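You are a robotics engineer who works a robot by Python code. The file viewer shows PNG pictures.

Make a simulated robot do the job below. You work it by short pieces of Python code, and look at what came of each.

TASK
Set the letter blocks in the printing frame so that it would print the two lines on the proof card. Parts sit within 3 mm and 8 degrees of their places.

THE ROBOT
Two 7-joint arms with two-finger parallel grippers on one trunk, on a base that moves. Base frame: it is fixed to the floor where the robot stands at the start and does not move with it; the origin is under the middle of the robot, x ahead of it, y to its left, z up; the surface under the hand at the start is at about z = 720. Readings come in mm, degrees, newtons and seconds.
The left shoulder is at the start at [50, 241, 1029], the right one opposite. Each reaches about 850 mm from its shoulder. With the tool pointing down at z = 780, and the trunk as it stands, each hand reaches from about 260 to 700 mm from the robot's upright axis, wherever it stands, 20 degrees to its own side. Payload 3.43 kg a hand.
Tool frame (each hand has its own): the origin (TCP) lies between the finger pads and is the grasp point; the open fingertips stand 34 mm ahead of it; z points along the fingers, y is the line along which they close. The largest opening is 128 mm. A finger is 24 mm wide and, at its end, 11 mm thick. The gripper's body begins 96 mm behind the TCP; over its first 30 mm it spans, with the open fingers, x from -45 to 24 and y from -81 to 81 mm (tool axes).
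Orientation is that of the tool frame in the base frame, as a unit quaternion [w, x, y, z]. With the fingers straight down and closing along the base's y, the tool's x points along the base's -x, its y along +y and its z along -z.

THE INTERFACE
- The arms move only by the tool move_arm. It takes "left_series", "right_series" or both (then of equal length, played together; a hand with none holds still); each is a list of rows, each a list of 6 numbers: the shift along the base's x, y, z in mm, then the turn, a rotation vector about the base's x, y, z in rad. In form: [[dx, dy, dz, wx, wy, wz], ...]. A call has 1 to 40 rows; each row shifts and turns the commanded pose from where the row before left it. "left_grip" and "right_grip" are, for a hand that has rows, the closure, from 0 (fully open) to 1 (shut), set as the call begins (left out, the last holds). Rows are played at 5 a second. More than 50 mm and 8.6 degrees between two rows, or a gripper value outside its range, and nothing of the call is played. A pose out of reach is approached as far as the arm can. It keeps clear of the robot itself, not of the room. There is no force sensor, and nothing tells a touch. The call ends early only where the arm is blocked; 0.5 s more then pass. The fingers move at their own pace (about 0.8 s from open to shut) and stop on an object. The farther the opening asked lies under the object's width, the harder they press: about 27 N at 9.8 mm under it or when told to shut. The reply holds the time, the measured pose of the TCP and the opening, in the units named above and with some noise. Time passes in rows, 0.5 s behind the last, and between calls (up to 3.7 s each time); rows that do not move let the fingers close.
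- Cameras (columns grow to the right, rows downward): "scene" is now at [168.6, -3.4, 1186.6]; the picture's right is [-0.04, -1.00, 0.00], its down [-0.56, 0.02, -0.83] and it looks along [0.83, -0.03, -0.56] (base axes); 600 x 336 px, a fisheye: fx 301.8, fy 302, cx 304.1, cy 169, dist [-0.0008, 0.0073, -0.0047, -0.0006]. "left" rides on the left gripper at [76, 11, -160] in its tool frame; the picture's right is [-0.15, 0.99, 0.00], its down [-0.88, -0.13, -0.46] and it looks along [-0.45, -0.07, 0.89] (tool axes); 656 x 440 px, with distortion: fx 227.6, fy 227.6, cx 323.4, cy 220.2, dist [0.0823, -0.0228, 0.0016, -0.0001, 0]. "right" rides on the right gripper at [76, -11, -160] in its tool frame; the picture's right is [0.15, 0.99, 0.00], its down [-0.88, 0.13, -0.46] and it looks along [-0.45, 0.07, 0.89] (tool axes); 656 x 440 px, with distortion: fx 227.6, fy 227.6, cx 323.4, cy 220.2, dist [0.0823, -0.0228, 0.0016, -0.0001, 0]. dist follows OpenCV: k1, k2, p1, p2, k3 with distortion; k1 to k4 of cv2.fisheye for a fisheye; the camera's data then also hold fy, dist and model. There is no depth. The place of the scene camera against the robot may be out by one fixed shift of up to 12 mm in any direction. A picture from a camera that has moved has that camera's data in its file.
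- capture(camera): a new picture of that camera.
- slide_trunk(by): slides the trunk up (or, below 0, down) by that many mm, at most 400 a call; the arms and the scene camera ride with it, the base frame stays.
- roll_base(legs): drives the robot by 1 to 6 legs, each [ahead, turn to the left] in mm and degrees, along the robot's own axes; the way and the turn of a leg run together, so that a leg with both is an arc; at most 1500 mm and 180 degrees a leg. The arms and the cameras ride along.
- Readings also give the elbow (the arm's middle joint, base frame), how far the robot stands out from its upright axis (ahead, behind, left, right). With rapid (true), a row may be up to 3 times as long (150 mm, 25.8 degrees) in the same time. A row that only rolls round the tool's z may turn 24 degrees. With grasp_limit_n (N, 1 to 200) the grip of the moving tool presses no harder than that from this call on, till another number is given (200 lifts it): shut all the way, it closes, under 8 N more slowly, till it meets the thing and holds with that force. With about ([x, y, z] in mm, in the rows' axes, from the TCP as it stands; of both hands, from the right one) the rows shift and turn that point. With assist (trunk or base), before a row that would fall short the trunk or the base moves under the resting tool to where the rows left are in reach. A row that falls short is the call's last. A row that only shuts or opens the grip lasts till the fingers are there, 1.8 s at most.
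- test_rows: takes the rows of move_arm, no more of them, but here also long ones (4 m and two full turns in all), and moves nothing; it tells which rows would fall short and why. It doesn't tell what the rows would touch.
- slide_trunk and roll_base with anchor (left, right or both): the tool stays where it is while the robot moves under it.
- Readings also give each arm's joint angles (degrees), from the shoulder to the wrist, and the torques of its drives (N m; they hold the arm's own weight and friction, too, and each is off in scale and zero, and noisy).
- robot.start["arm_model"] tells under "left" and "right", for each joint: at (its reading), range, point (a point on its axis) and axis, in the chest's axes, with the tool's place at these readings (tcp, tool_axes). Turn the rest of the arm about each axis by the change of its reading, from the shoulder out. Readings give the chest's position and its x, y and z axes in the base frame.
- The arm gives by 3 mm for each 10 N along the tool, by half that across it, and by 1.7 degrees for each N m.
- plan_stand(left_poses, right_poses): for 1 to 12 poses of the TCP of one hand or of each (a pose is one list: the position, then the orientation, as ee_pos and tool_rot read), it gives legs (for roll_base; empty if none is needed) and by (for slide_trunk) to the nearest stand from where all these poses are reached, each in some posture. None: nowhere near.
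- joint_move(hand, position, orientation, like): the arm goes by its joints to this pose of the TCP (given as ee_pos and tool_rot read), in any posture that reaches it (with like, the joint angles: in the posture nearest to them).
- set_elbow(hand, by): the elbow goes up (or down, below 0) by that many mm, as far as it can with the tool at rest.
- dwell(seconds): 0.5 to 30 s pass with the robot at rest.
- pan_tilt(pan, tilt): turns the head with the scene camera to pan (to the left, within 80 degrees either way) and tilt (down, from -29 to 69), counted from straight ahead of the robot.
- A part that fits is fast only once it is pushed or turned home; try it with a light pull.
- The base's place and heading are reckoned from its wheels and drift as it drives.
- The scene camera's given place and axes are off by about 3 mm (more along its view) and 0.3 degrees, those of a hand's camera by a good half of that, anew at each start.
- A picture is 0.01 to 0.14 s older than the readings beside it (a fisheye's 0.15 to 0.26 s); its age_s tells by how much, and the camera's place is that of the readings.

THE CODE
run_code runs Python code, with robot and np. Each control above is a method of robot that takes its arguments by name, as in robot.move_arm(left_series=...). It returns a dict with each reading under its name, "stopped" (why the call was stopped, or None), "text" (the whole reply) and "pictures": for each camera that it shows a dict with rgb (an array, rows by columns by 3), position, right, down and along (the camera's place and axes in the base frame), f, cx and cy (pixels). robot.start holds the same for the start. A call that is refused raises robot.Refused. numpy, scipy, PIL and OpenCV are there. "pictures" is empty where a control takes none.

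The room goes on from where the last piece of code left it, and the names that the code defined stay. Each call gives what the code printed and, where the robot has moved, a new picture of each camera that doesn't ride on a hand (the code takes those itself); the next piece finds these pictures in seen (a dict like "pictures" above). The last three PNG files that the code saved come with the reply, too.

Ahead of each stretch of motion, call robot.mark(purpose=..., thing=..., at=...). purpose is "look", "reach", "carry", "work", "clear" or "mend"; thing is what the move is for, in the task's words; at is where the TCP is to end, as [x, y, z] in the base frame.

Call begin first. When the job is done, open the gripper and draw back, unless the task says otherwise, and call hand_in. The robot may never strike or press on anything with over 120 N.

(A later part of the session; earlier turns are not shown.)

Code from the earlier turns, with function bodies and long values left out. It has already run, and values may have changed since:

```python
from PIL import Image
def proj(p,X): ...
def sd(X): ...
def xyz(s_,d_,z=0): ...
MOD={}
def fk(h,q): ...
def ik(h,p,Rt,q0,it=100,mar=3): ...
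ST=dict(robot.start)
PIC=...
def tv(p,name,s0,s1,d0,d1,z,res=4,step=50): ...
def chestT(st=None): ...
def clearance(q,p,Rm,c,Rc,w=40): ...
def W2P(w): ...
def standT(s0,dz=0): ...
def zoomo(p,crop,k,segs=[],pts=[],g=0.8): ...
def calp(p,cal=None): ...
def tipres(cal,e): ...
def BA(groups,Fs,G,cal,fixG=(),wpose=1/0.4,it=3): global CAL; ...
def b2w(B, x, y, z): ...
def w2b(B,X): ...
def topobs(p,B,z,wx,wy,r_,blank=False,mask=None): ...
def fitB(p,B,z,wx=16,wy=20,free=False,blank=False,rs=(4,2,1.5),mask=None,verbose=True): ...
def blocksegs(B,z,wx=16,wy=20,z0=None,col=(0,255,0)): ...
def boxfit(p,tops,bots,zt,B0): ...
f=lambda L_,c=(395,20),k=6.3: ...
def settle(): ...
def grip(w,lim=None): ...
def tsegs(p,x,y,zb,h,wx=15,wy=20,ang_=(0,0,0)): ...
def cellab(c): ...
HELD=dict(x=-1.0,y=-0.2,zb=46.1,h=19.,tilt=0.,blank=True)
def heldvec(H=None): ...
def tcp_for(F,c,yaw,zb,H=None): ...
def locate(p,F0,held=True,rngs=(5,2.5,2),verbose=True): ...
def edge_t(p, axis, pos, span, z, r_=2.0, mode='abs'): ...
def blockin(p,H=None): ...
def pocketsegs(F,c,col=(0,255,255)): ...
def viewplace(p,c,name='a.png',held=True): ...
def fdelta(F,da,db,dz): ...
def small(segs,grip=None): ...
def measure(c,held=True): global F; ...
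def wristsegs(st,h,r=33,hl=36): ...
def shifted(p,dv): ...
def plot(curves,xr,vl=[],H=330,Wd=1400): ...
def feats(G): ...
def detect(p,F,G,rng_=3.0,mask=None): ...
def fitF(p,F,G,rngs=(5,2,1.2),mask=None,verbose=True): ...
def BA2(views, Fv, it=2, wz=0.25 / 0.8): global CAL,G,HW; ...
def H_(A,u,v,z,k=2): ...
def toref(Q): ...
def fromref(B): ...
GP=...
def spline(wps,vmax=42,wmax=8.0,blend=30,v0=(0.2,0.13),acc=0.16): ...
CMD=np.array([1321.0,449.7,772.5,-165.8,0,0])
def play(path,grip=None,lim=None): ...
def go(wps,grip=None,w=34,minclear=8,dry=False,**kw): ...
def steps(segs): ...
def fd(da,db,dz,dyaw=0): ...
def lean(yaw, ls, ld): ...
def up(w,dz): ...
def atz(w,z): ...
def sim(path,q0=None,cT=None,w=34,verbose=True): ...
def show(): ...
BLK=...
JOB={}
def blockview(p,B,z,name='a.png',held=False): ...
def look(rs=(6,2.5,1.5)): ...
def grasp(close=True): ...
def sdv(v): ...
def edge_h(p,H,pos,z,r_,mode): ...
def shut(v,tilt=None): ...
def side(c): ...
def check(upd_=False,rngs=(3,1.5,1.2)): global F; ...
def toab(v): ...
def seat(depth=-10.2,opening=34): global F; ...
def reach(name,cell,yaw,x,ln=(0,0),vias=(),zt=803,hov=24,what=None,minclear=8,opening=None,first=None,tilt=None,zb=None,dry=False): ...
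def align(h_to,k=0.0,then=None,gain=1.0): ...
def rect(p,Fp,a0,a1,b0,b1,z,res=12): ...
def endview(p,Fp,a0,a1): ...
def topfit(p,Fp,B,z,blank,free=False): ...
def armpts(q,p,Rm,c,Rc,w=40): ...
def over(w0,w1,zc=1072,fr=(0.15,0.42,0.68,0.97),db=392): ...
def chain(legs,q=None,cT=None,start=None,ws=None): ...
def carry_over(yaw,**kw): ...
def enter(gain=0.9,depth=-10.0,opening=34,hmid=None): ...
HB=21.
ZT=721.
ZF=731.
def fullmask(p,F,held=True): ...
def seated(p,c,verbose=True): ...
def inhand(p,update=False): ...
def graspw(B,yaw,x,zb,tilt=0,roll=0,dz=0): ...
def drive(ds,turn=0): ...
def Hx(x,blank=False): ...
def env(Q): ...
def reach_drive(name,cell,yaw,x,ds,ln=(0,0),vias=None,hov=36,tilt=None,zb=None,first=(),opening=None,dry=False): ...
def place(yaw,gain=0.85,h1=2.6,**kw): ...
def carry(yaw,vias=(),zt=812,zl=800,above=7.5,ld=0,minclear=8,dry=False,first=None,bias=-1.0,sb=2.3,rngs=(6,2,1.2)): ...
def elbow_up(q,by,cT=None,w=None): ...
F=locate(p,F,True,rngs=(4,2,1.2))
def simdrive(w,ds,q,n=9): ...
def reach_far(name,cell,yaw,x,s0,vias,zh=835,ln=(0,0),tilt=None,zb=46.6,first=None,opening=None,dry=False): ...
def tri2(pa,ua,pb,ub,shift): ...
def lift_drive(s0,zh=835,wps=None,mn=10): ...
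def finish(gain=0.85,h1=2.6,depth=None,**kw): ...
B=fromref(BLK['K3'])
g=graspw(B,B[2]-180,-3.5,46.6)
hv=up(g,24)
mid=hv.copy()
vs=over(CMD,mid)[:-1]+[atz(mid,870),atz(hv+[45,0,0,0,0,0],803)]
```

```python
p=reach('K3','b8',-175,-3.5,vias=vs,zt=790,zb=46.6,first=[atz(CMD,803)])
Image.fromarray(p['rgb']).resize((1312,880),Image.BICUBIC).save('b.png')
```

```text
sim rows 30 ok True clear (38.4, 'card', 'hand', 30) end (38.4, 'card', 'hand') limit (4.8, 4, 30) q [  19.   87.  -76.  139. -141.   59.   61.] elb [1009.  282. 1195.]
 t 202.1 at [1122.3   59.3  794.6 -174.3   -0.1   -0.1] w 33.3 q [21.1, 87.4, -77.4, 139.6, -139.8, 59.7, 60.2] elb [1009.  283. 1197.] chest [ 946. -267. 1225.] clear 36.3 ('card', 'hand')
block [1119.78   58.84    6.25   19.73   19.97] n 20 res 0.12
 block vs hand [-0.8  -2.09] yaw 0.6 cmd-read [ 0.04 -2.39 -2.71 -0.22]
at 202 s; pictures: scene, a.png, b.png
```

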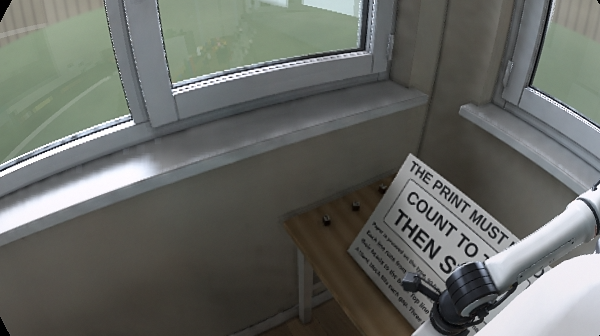

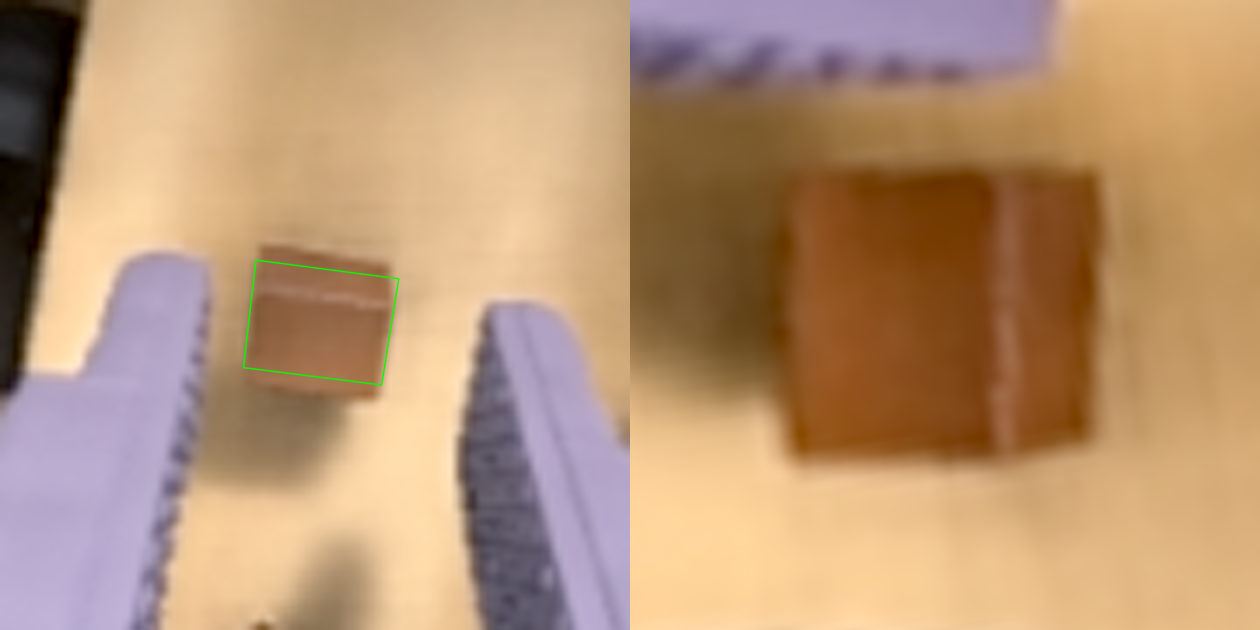

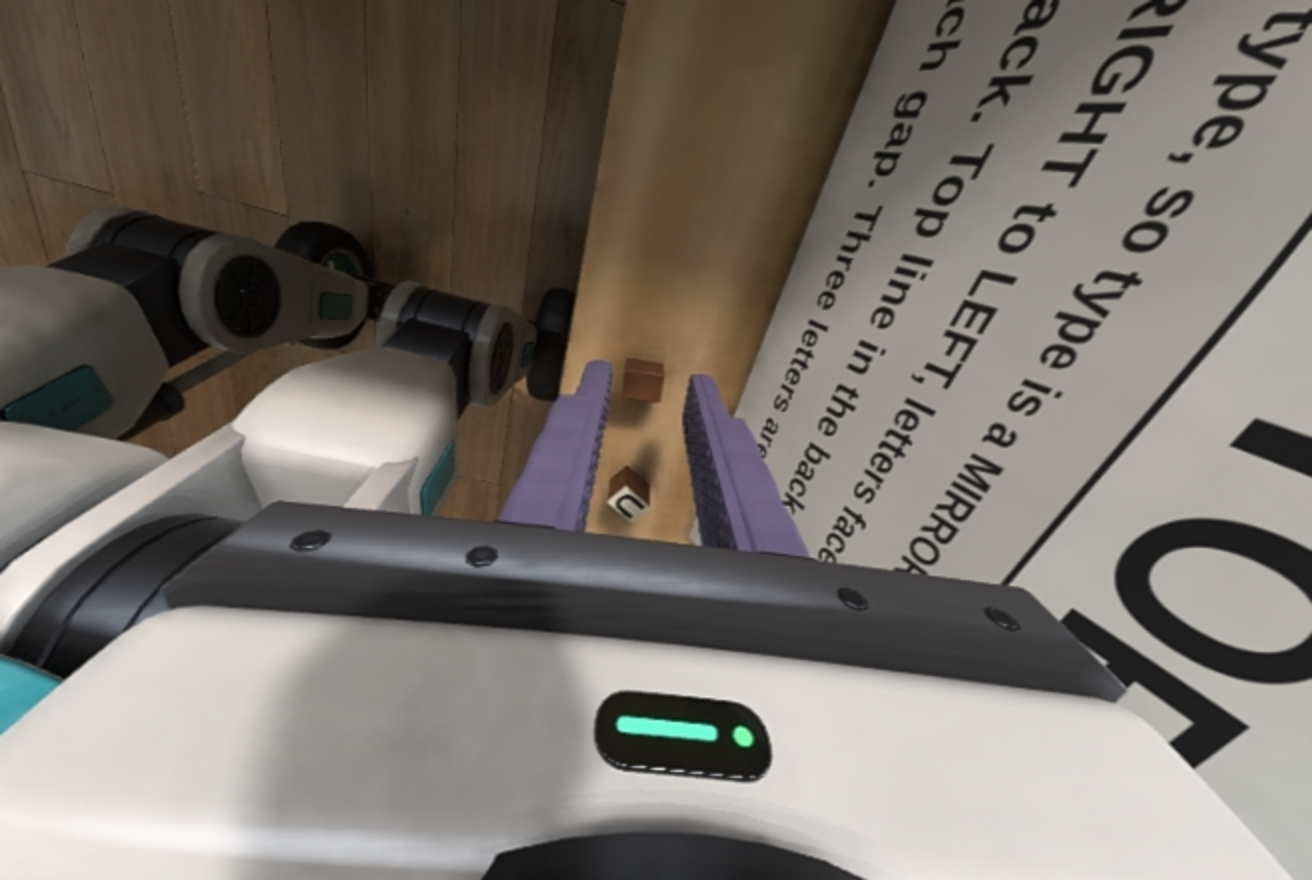

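```python
p=JOB['p'];B=JOB['B'].copy();B[0]-=3.0
x=fitB(p,B,ZT+HB,15,20,blank=True,rs=(1.5,1.2));
q=calp(p);u,v=proj(q,xyz(B[0],B[1],ZT+HB))[0];u=int(u);v=int(v)
Image.fromarray(zoomo(q,(u-25,v-25,u+25,v+25),16,blocksegs(B,ZT+HB)+blocksegs(B,ZT),g=.7)).save('a.png')
```

```text
block [1116.29   59.27    4.8    14.25   19.97] n 20 res 0.11
at 202 s; pictures: a.png
```

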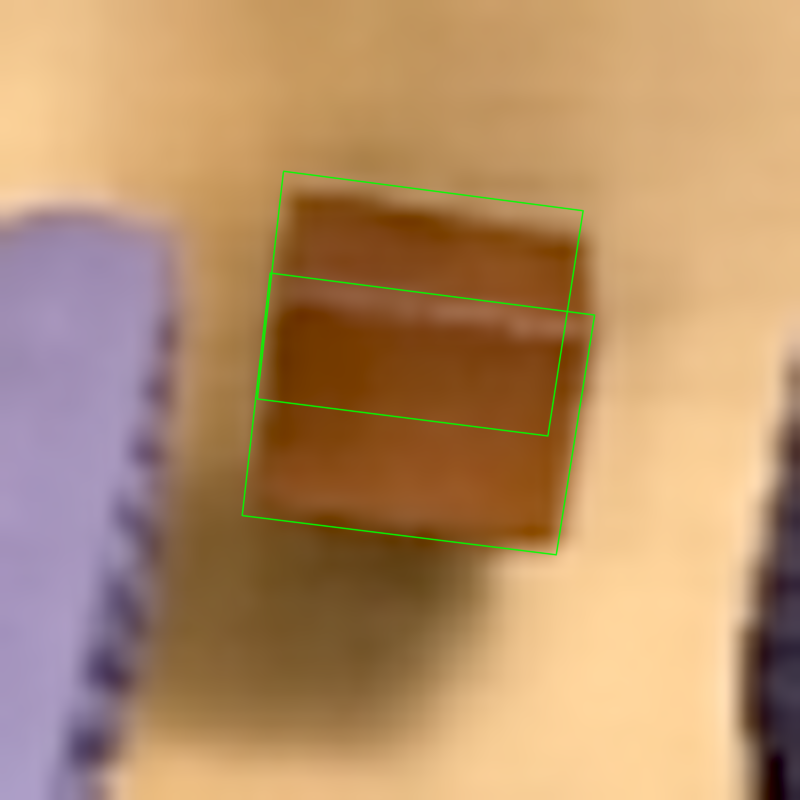

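```python
JOB['B']=np.array([1116.4,59.2,5.3]);ok=grasp()
```

```text
sim rows 4 ok True clear (27.7, 'card', 'hand', 4) end (27.7, 'card', 'hand') limit (4.5, 4, 0) q [  19.   84.  -79.  136. -144.   58.   62.] elb [1013.  280. 1175.]
 t 203.3 at [1122.    58.8  769.2 -174.3   -0.3   -0. ] w 33.3 q [19.2, 83.7, -78.6, 135.6, -143.0, 58.6, 61.1] elb [1016.  281. 1176.] chest [ 946. -267. 1225.] clear 24.8 ('card', 'hand')
block [1117.08   58.31    4.39   14.47   20.  ] n 20 res 0.22
 foot in tool [-3.26 -0.73 48.09]
grip t 205.0 w 19.7 None
 in hand: far top 0.30 (14) near top -0.90 (29) foot 0.90 (2) -> 0.00
 held {'x': -3.257243913366858, 'y': 0.0, 'zb': 48.09471938439828, 'h': 21.0, 'tilt': 0.2557934574573371, 'blank': True}
at 205 s; pictures: scene, a.png
```

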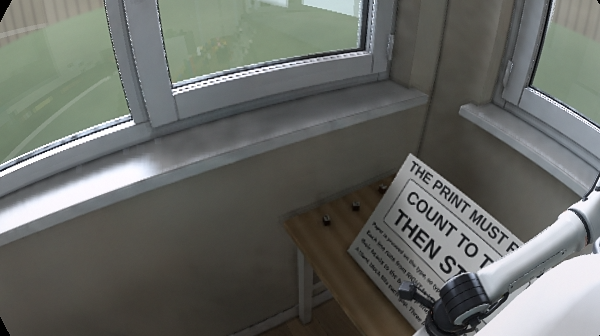

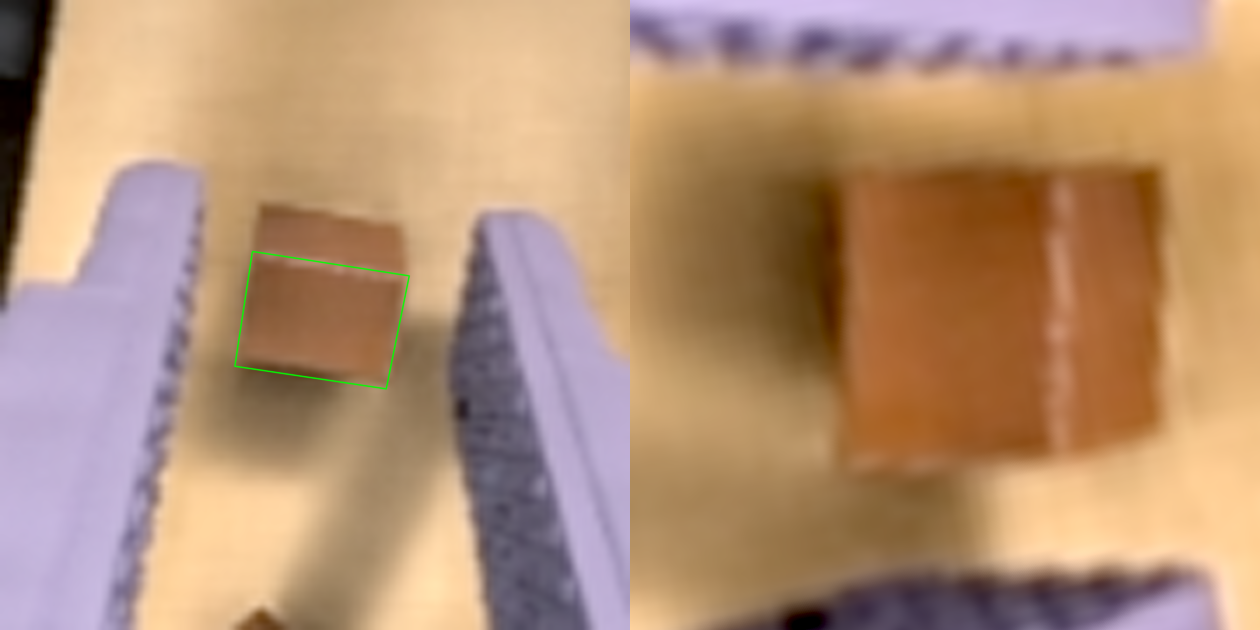

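```python
print(GP.min(0),GP.max(0),len(GP))
def posecheck(w,s0,q0,wd=34):
    c,Rc=standT(s0);p_,Rm=W2P(w);q,ok=ik('right',Rc.T@(p_-c),Rc.T@Rm,np.array(q0,float),100,mar=0)
    mm=np.minimum(q-MOD['right']['rng'][:,0],MOD['right']['rng'][:,1]-q)
    cl=clearance(q,p_,Rm,c,Rc,wd);return q,ok,(float(cl[0]),)+cl[1:],(round(float(mm.min()),1),int(mm.argmin())+1),sd(c+Rc@fk('right',q)[2][3]).round()
qn=np.array([40,90,-80,80,-85,50,0.])
for nm in ['T3','W','P','O4','T4','N2']:
  B=fromref(BLK[nm])
  for yaw in (B[2],B[2]-180):
    out=[]
    for ls in (0,-3,-5,-7,-9,-12):
        tl,rl=lean(yaw,ls,0);g=graspw(B,yaw,0,46.6,tl,rl);q0=qn.copy();q0[6]=np.clip(-(yaw+200),-160,160)
        q,ok,cl,mm,el=posecheck(g,1220,q0);out.append((ls,cl,))
    print(nm,round(yaw),ok,mm,el,out)
```

```text
[ -46.  -72. -208.] [100.  72. -96.] 232
T3 -59 True (17.5, 7) [1278.  287. 1211.] [(0, (23.2, 'sill', 'wrist')), (-3, (36.7, 'sill', 'wrist')), (-5, (45.6, 'sill', 'wrist')), (-7, (46.0, 'card', 'hand')), (-9, (47.4, 'card', 'hand')), (-12, (49.8, 'card', 'hand'))]
T3 -239 True (56.7, 2) [1278.  287. 1211.] [(0, (23.2, 'sill', 'wrist')), (-3, (33.8, 'sill', 'hand')), (-5, (33.2, 'sill', 'hand')), (-7, (34.9, 'sill', 'hand')), (-9, (38.5, 'sill', 'hand')), (-12, (46.5, 'sill', 'hand'))]
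W -126 True (54.6, 2) [1271.  287. 1220.] [(0, (22.3, 'sill', 'wrist')), (-3, (27.3, 'sill', 'hand')), (-5, (32.1, 'sill', 'hand')), (-7, (30.1, 'card', 'hand')), (-9, (26.7, 'card', 'hand')), (-12, (22.0, 'card', 'hand'))]
W -306 True (54.6, 2) [1271.  287. 1220.] [(0, (22.3, 'sill', 'wrist')), (-3, (36.1, 'sill', 'wrist')), (-5, (33.6, 'card', 'hand')), (-7, (30.1, 'card', 'hand')), (-9, (26.7, 'card', 'hand')), (-12, (22.0, 'card', 'hand'))]
P -84 True (59.4, 7) [1298.  284. 1191.] [(0, (-15.8, 'sill', 'wrist')), (-3, (-13.1, 'sill', 'wrist')), (-5, (-6.1, 'sill', 'wrist')), (-7, (2.3, 'sill', 'wrist')), (-9, (7.3, 'wall', 'hand')), (-12, (14.4, 'wall', 'hand'))]
P -264 True (62.0, 2) [1298.  284. 1191.] [(0, (-15.8, 'sill', 'wrist')), (-3, (-13.1, 'sill', 'wrist')), (-5, (-6.1, 'sill', 'wrist')), (-7, (2.3, 'sill', 'wrist')), (-9, (7.3, 'wall', 'hand')), (-12, (14.4, 'wall', 'hand'))]
O4 -72 True (14.5, 7) [1317.  277. 1165.] [(0, (-10.9, 'sill', 'wrist')), (-3, (1.3, 'sill', 'wrist')), (-5, (10.6, 'sill', 'wrist')), (-7, (20.0, 'sill', 'wrist')), (-9, (29.3, 'sill', 'wrist')), (-12, (30.6, 'sill', 'wrist'))]
O4 -252 True (44.5, 4) [1317.  277. 1165.] [(0, (-10.9, 'sill', 'wrist')), (-3, (1.3, 'sill', 'wrist')), (-5, (10.6, 'sill', 'wrist')), (-7, (20.0, 'sill', 'wrist')), (-9, (29.3, 'sill', 'wrist')), (-12, (29.2, 'sill', 'hand'))]
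T4 -101 True (27.9, 4) [1310.  280. 1173.] [(0, (-15.8, 'sill', 'wrist')), (-3, (-5.7, 'sill', 'wrist')), (-5, (1.5, 'sill', 'wrist')), (-7, (10.7, 'sill', 'wrist')), (-9, (20.0, 'sill', 'wrist')), (-12, (29.5, 'wall', 'hand'))]
T4 -281 True (21.1, 7) [1310.  280. 1173.] [(0, (-15.8, 'sill', 'wrist')), (-3, (-5.7, 'sill', 'wrist')), (-5, (1.5, 'sill', 'wrist')), (-7, (10.7, 'sill', 'wrist')), (-9, (20.0, 'sill', 'wrist')), (-12, (29.5, 'wall', 'hand'))]
N2 -33 True (41.6, 4) [1287.  286. 1203.] [(0, (-12.3, 'sill', 'wrist')), (-3, (-1.4, 'sill', 'wrist')), (-5, (7.4, 'sill', 'wrist')), (-7, (9.6, 'card', 'hand')), (-9, (3.6, 'card', 'hand')), (-12, (-3.8, 'card', 'hand'))]
N2 -213 True (41.6, 4) [1287.  286. 1203.] [(0, (-23.4, 'wall', 'hand')), (-3, (-13.9, 'wall', 'hand')), (-5, (-7.4, 'wall', 'hand')), (-7, (-0.9, 'wall', 'hand')), (-9, (5.8, 'wall', 'hand')), (-12, (8.7, 'card', 'fore'))]
at 205 s; pictures: none, as the robot has not moved
```

```python
ps=robot.capture(camera='scene')['pictures']['scene'];print(sd(ps['position']),sd(chestT()[0]))
ims=[PIC[i]['rgb'] for i in (1,3,5)]+[ps['rgb']]
Image.fromarray(np.vstack([np.hstack(ims[:2]),np.hstack(ims[2:])])).resize((1800,1008),Image.BICUBIC).save('a.png')
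tv(PIC[3],'b.png',1000,1900,-1100,200,0,res=0.8,step=100)
```

```text
[1099.02 -218.6  1376.2 ] [ 946.05 -267.07 1225.  ]
at 205 s; pictures: a.png, b.png
```

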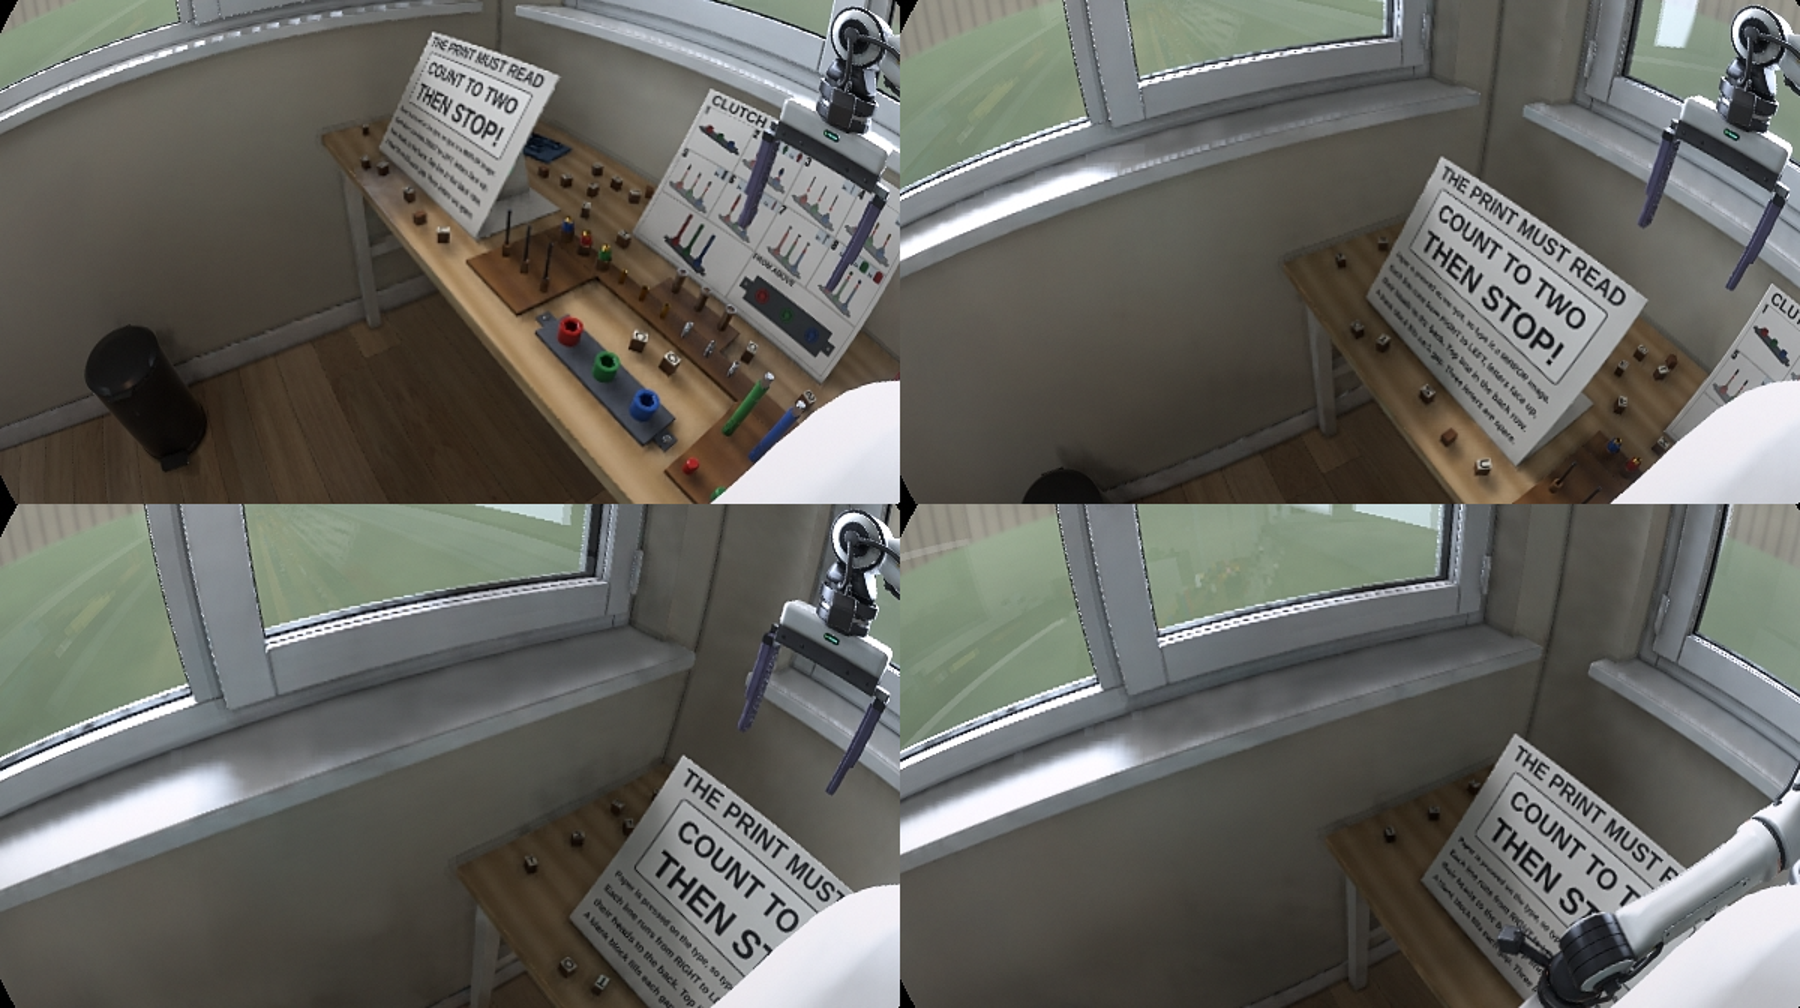

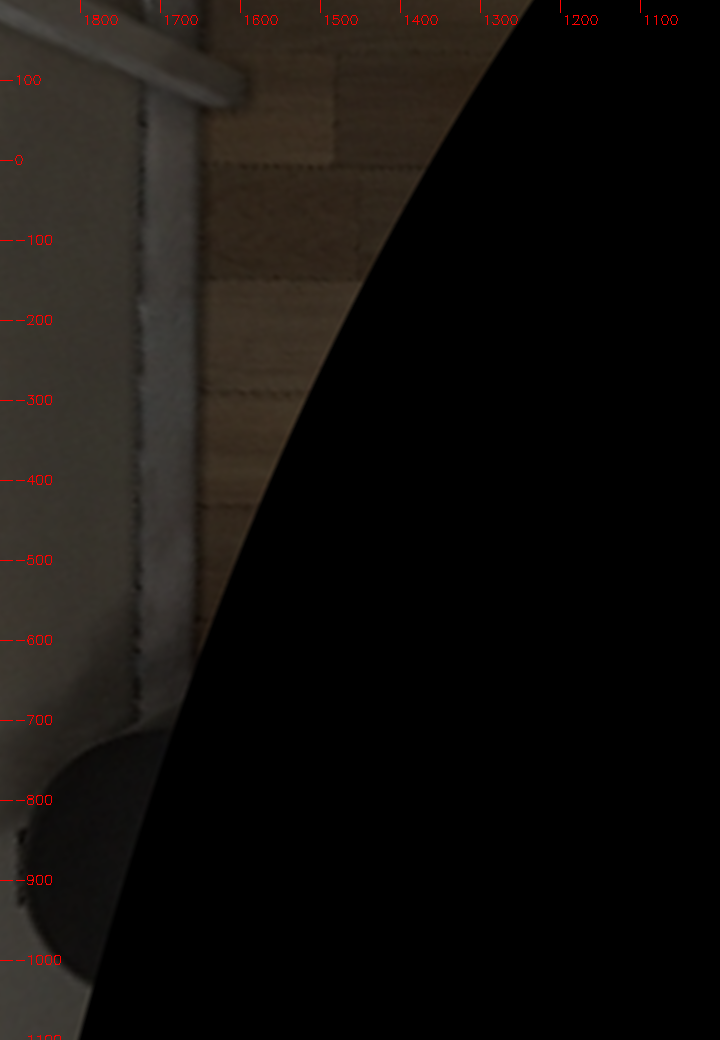

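```python
tv(PIC[1],'b.png',1100,1900,-1100,200,0,res=0.8,step=100)
tv(PIC[1],'a.png',1100,1900,-1100,200,290,res=0.8,step=100)
print(ST['robot x, y, heading'], sd(np.r_[ST['robot x, y, heading'][:2],0]), ST['stands out'])
c,Rc=chestT();pl=fk('left',ST['left_joint angles']);print([sd(c+Rc@x).round() for x in pl[2]], sd(np.array(ST['left_ee_pos'])))
```

```text
[853.9, 412.8, 25.9] [ 948.41 -270.48    0.  ] [280.0, 280.0, 607.0, 610.0]
[array([ 997., -443., 1225.]), array([ 998., -508., 1225.]), array([ 976., -597., 1237.]), array([ 937., -811., 1251.]), array([1007., -781., 1189.]), array([1141., -679., 1074.]), array([1141., -679., 1019.])] [1141.2  -679.94  838.8 ]
at 205 s; pictures: b.png, a.png
```

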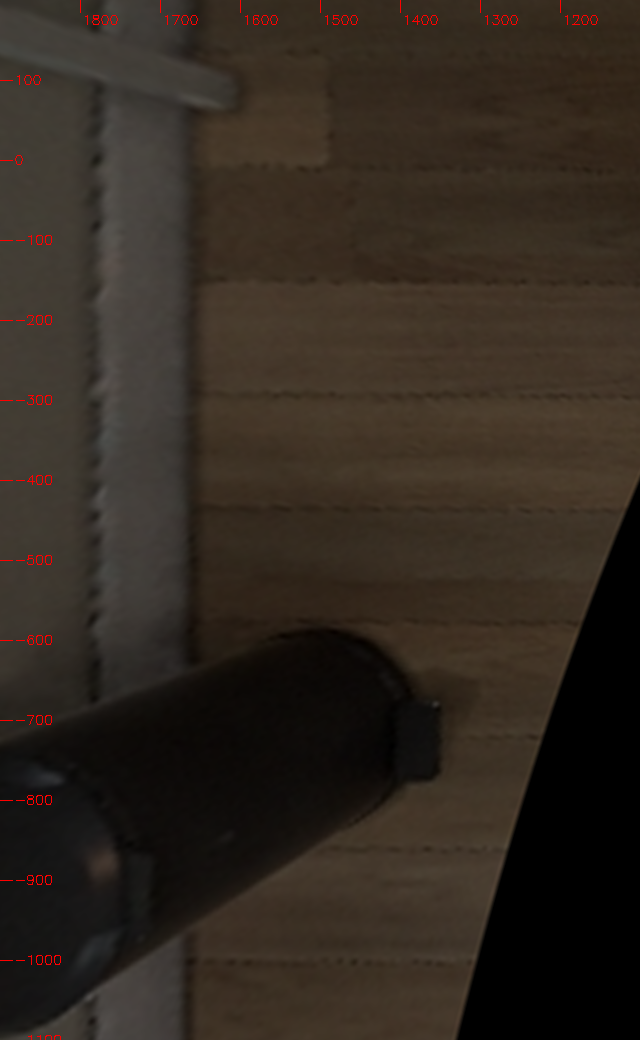

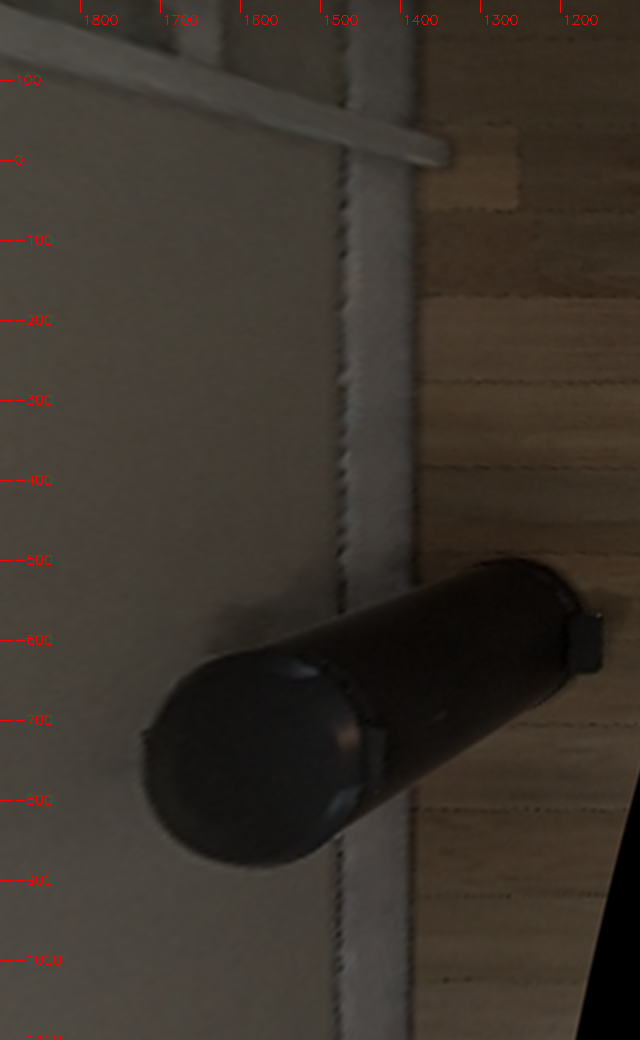

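```python
B=fromref(BLK['X']);print(B)
for s0 in (1200,1230,1250):
  for tl in (-10,-14,-18,-22):
    g=graspw(B,B[2]-180,3.5,46.6,tl,0);q0=qn.copy();q0[6]=-120
    q,ok,cl,mm,el=posecheck(g,s0,q0);print(s0,tl,ok,cl,mm,q.round(),el, sd(W2P(g)[0]-236*W2P(g)[1][:,2]).round())
```

```text
[1517.55  544.28   98.51]
1200 -10 False (-1.8, 'sill', 'wrist') (18.0, 4) [  40.   64.  -56.   20.  -90.   57. -148.] [1350.  250. 1117.] [1511.  502. 1000.]
1200 -14 False (5.4, 'sill', 'wrist') (5.5, 4) [  47.   59.  -75.    8.  -76.   53. -154.] [1380.  233. 1109.] [1509.  484.  997.]
1200 -18 True (19.3, 'wall', 'hand') (26.8, 4) [  43.   68.  -77.   29.  -83.   47. -138.] [1340.  258. 1130.] [1506.  466.  992.]
1200 -22 True (19.4, 'wall', 'hand') (37.2, 4) [  41.   72.  -79.   39.  -90.   42. -126.] [1323.  266. 1142.] [1503.  449.  986.]
1230 -10 False (-4.2, 'sill', 'wrist') (10.4, 4) [  42.   64.  -69.   12.  -76.   57. -156.] [1385.  247. 1115.] [1511.  502. 1000.]
1230 -14 True (5.5, 'sill', 'wrist') (25.2, 4) [  41.   70.  -78.   27.  -73.   49. -145.] [1359.  262. 1134.] [1509.  484.  997.]
1230 -18 True (19.3, 'wall', 'hand') (37.0, 4) [  39.   75.  -80.   39.  -80.   43. -134.] [1341.  272. 1150.] [1506.  466.  992.]
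1230 -22 True (19.4, 'wall', 'hand') (44.9, 4) [  38.   78.  -81.   47.  -88.   38. -123.] [1330.  276. 1160.] [1503.  449.  986.]
1250 -10 True (-4.8, 'sill', 'wrist') (13.6, 4) [  41.   67.  -78.   16.  -65.   55. -157.] [1391.  254. 1121.] [1511.  502. 1000.]
1250 -14 True (6.4, 'sill', 'wrist') (28.3, 7) [  38.   75.  -80.   34.  -70.   46. -144.] [1360.  271. 1148.] [1509.  484.  997.]
1250 -18 True (19.3, 'wall', 'hand') (39.0, 7) [  37.   79.  -82.   44.  -77.   40. -133.] [1346.  277. 1162.] [1506.  466.  992.]
1250 -22 True (19.4, 'wall', 'hand') (49.0, 4) [  36.   81.  -83.   51.  -87.   35. -121.] [1338.  280. 1171.] [1503.  449.  986.]
at 205 s; pictures: none, as the robot has not moved
```

```python
def carry_drive(yaw,s0,vias,zh=822,dry=False,mn=10):
    ds=s0-sd(chestT()[0])[0];yaw=F[2]+180*round((yaw-F[2])/180)
    tg=tcp_for(F,JOB['cell'],yaw,ZF);h0=atz(tg,zh);h0[:2]-=sdv(chestT()[1][:,0])[:2]*ds
    wps=list(vias)+[h0];q=go(wps,w=20,dry=True);cl=simdrive(h0,ds,q,25);print(h0.round())
    chain([[tg]],q=q,cT=standT(s0),start=atz(tg,zh),ws=[20])
    if dry: return
    assert cl>mn
    robot.mark(purpose="carry",thing=JOB['what']+" into its pocket in the printing frame",at=xyz(*tg[:3]).tolist())
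    go(wps,w=20);return drive(ds)
vsK=[atz(CMD+[6,0,0,0,0,0],800),[1240,58,870,-174,0,0],[1262,185,1095,-172,0,0],[1215,372,1095,-170,0,0],[1125,415,885,-167,0,0]]
carry_drive(-166,1228,vsK,dry=True)
```

```text
sim rows 25 ok True clear (26.9, 'sill', 'hand', 24) end (28.9, 'sill', 'hand') limit (4.3, 4, 2) q [  58.  106. -106.   78.  -67.   47.  -53.] elb [ 932.  277. 1256.]
every row is in reach
 drive worst (28.9, 'sill', 'hand', 1095)
[1095.  434.  822. -166.   -0.    0.]
 sim rows 4 ok True clear (30.2, 'sill', 'hand', 0) end (49.7, 'sill', 'wrist') limit (32.8, 3, 4) q [  58.  100. -114.   73.  -60.   41.  -57.] elb [1240.  285. 1236.]
at 205 s; pictures: scene
```

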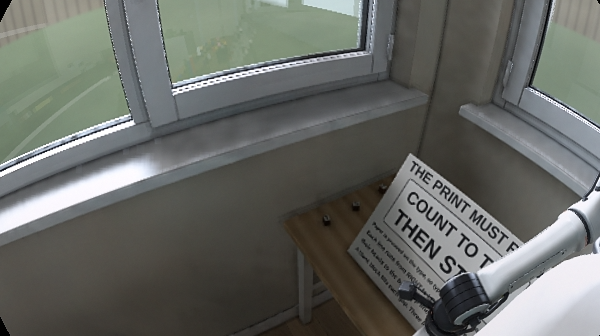

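```python
p=carry_drive(-166,1228,vsK)
F0=F.copy();F=locate(p,F,True,rngs=(7,2.5,1.5));print(F0,F);inhand(p);viewplace(p,'b8')
Image.fromarray(p['rgb']).resize((1312,880),Image.BICUBIC).save('b.png');pFar=p
```

```text
sim rows 25 ok True clear (26.9, 'sill', 'hand', 24) end (28.9, 'sill', 'hand') limit (4.3, 4, 2) q [  58.  106. -106.   78.  -67.   47.  -53.] elb [ 932.  277. 1256.]
every row is in reach
 drive worst (28.9, 'sill', 'hand', 1095)
[1095.  434.  822. -166.   -0.    0.]
 sim rows 4 ok True clear (30.2, 'sill', 'hand', 0) end (49.7, 'sill', 'wrist') limit (32.8, 3, 4) q [  58.  100. -114.   73.  -60.   41.  -57.] elb [1240.  285. 1236.]
 sim rows 25 ok True clear (26.9, 'sill', 'hand', 24) end (28.9, 'sill', 'hand') limit (4.3, 4, 2) q [  58.  106. -106.   78.  -67.   47.  -53.] elb [ 932.  277. 1256.]
 t 210.3 at [1099.4  433.7  823.6 -165.7   -0.4   -0.1] w 19.7 q [56.7, 106.0, -104.4, 78.5, -67.3, 47.7, -52.1] elb [ 933.  277. 1256.] chest [ 946. -267. 1223.] clear 28.1 ('sill', 'hand')
 t 213.1 at [1384.3  436.6  822.8 -166.1   -0.5   -0.3] w 19.7 q [56.7, 106.1, -104.4, 78.6, -67.4, 47.7, -52.0] elb [1221.  280. 1257.] chest [1235. -267. 1224.] clear 29.6 ('sill', 'hand')
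 heading -0.63 out [280.0, 280.0, 607.0, 768.0]
frame [1325.67  424.45   14.16] dz,tilts [-0.09  0.03 -0.  ] (3dof [1325.65  424.45   14.15] ) n [19 28] res 0.1
[1321.1   425.31   14.14] [1325.67  424.45   14.16]
 in hand: far top -0.40 (43) near top -0.70 (21) foot -0.70 (13) -> -0.55
at 213 s; pictures: scene, a.png, b.png
```

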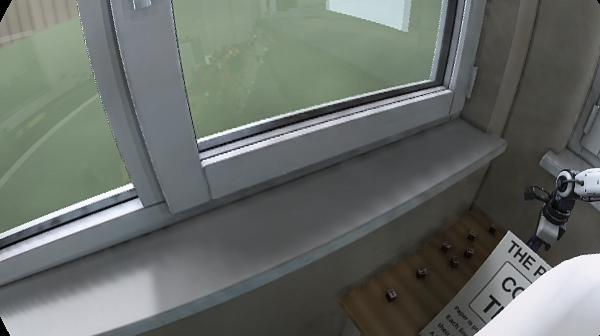

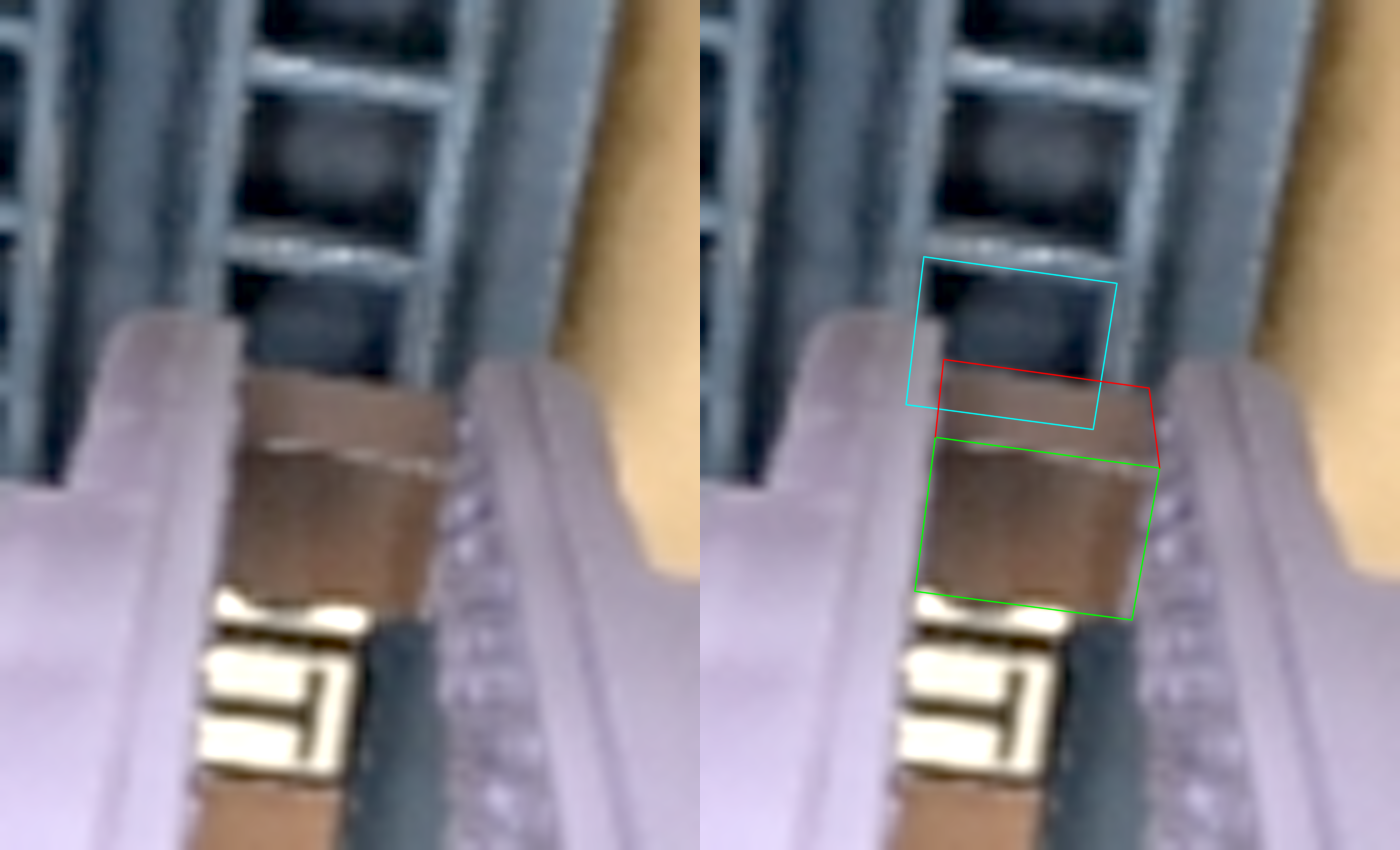

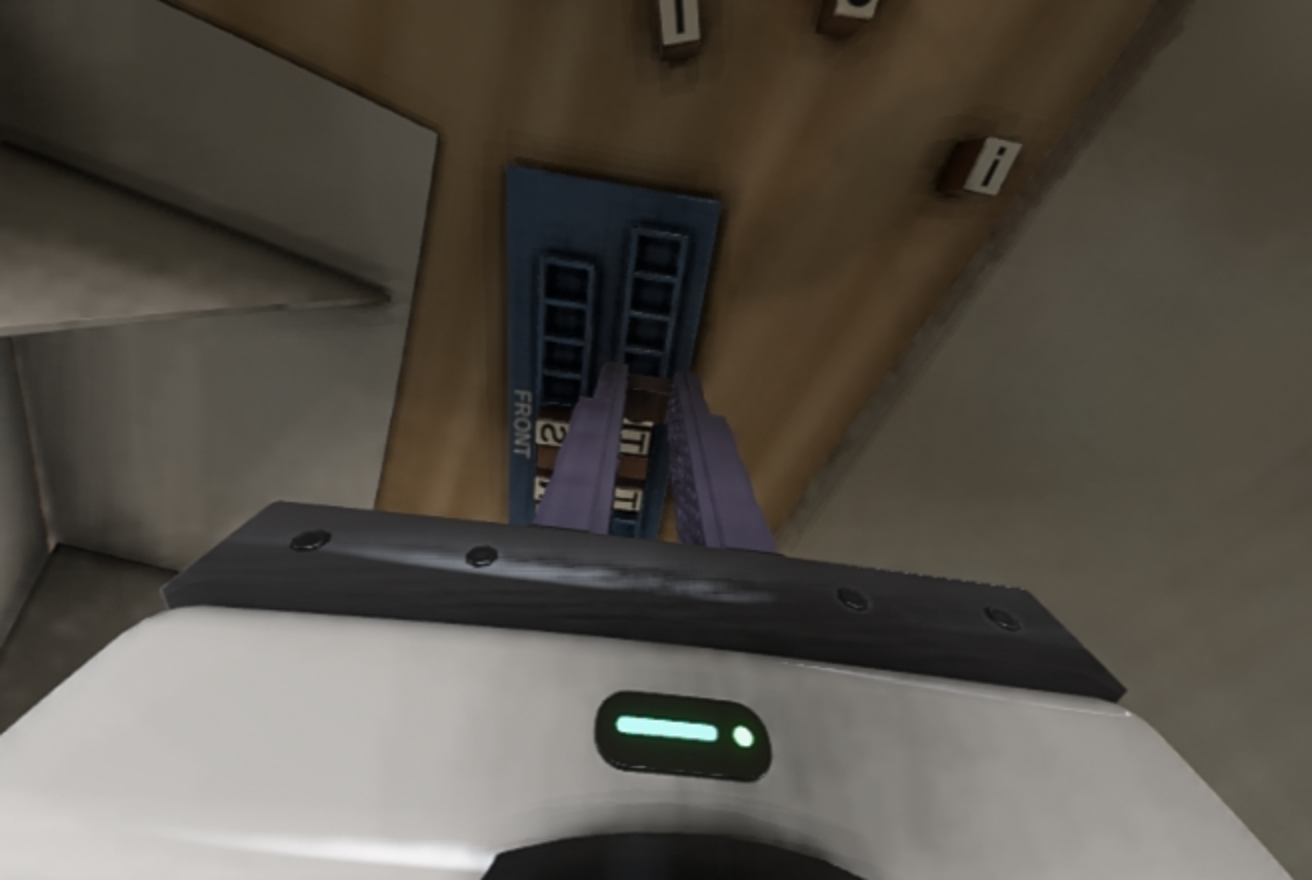

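```python
p=carry(-166,first=[],zt=0,above=6,bias=0,sb=1.5,rngs=(4,2,1.2))
```

```text
sim rows 3 ok True clear (29.5, 'sill', 'hand', 0) end (50.1, 'sill', 'wrist') limit (36.9, 3, 3) q [  57.  102. -110.   75.  -63.   43.  -55.] elb [1237.  282. 1243.]
 t 214.2 at [1384.   432.8  798.2 -166.2   -0.4   -0.2] w 19.7 q [56.0, 102.6, -108.3, 76.4, -64.6, 43.4, -53.1] elb [1237.  280. 1247.] chest [1235. -267. 1224.] clear 49.4 ('sill', 'hand')
frame [1324.43  422.66   14.03] dz,tilts [-0.36  0.01  0.  ] (3dof [1324.35  422.61   14.  ] ) n [11 22] res 0.1
 in hand: far top -1.50 (57) near top -0.80 (11) foot -0.70 (12) -> -1.07
 ERR a,b,h,yaw [ 2.18  0.24  8.85 -0.16] cmd-read [-0.63  2.04 -3.19  0.29] tq [0.56, 6.97, 4.53, -2.71, -0.08, -0.02, -0.02]
at 214 s; pictures: scene, a.png
```

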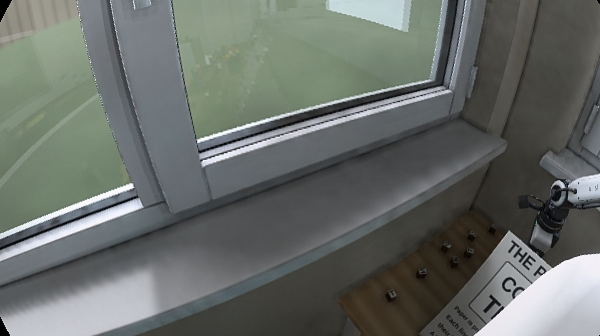

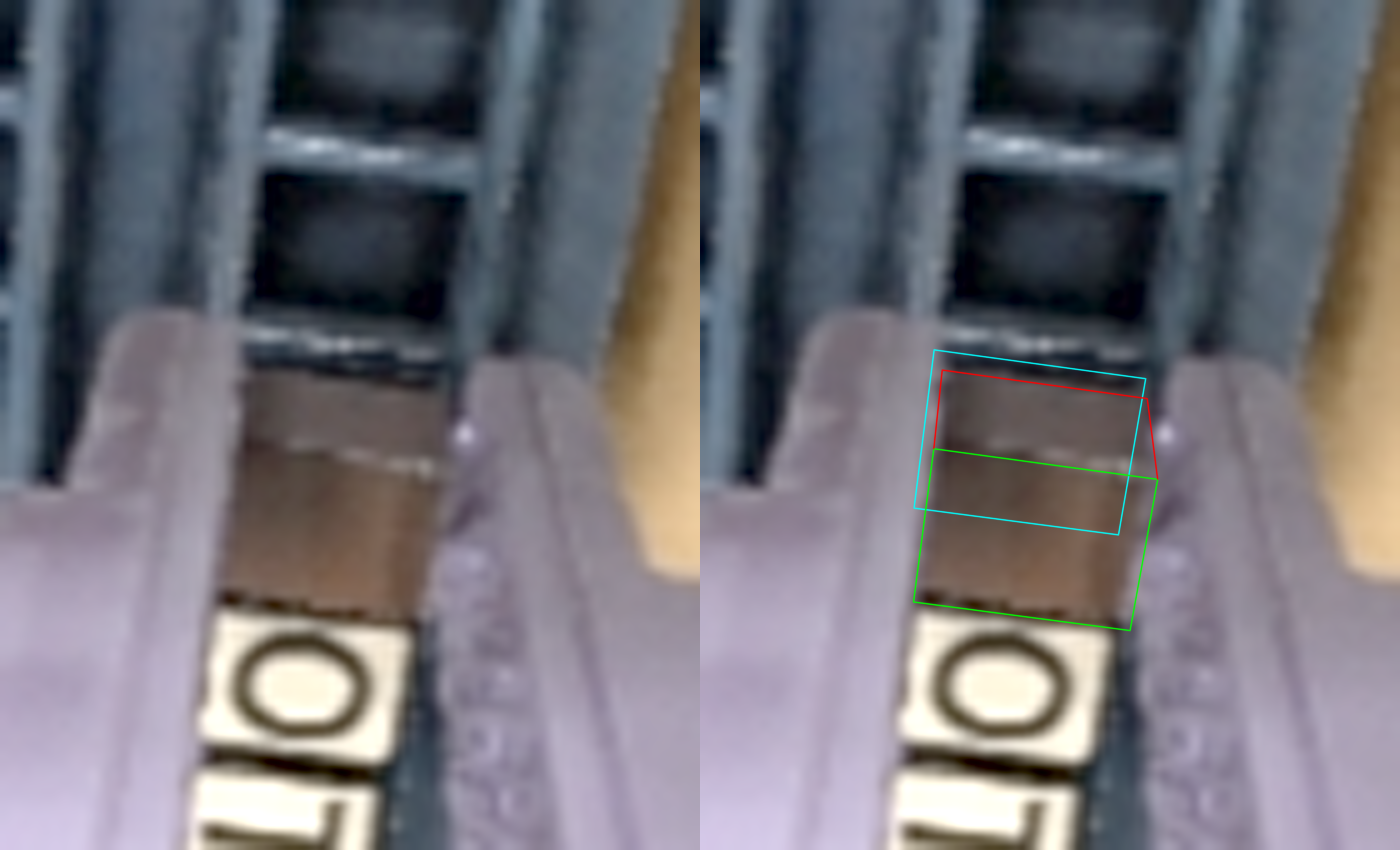

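```python
HELD['x']=-3.8;p=check()
p=finish()
```

```text
in hand: far top -1.20 (63) near top -0.20 (11) foot -0.20 (11) -> -1.00
 ERR a,b,h,yaw [ 2.73  0.25  8.93 -0.16] cmd-read [-0.63  2.04 -3.19  0.29] tq [0.56, 6.97, 4.53, -2.71, -0.08, -0.02, -0.02]
 in hand: far top -1.20 (58) near top -0.30 (11) foot -0.20 (11) -> -1.00
 ERR a,b,h,yaw [ 0.35  0.21  3.99 -0.25] cmd-read [-0.7   0.76 -2.27  0.24] tq [0.69, 6.35, 4.28, -3.27, 0.0, -0.04, -0.05]
 in hand: far top 0.20 (22) near top 1.00 (10) foot -0.70 (9) -> 0.40
 ERR a,b,h,yaw [ 0.09 -0.05 -4.16 -0.23] cmd-read [ 0.5   1.32 -1.97  0.25] tq [0.85, 6.38, 3.99, -3.27, -0.03, -0.05, -0.01]
 in hand: far top 0.20 (22) near top 1.00 (10) foot -0.70 (9) -> 0.40
 in hand: far top 0.30 (18) near top 1.00 (10) foot 1.00 (6) -> 0.50
 ERR a,b,h,yaw [ 0.1  -0.04 -8.96 -0.24] cmd-read [-0.4   0.98 -3.23  0.21] tq [1.03, 7.16, 4.04, -3.15, 0.01, 0.01, -0.06]
grip t 218.1 w 33.9 None
 seated b8 [ 0.75 -0.01] turn -0.5
at 218 s; pictures: scene, a.png
```

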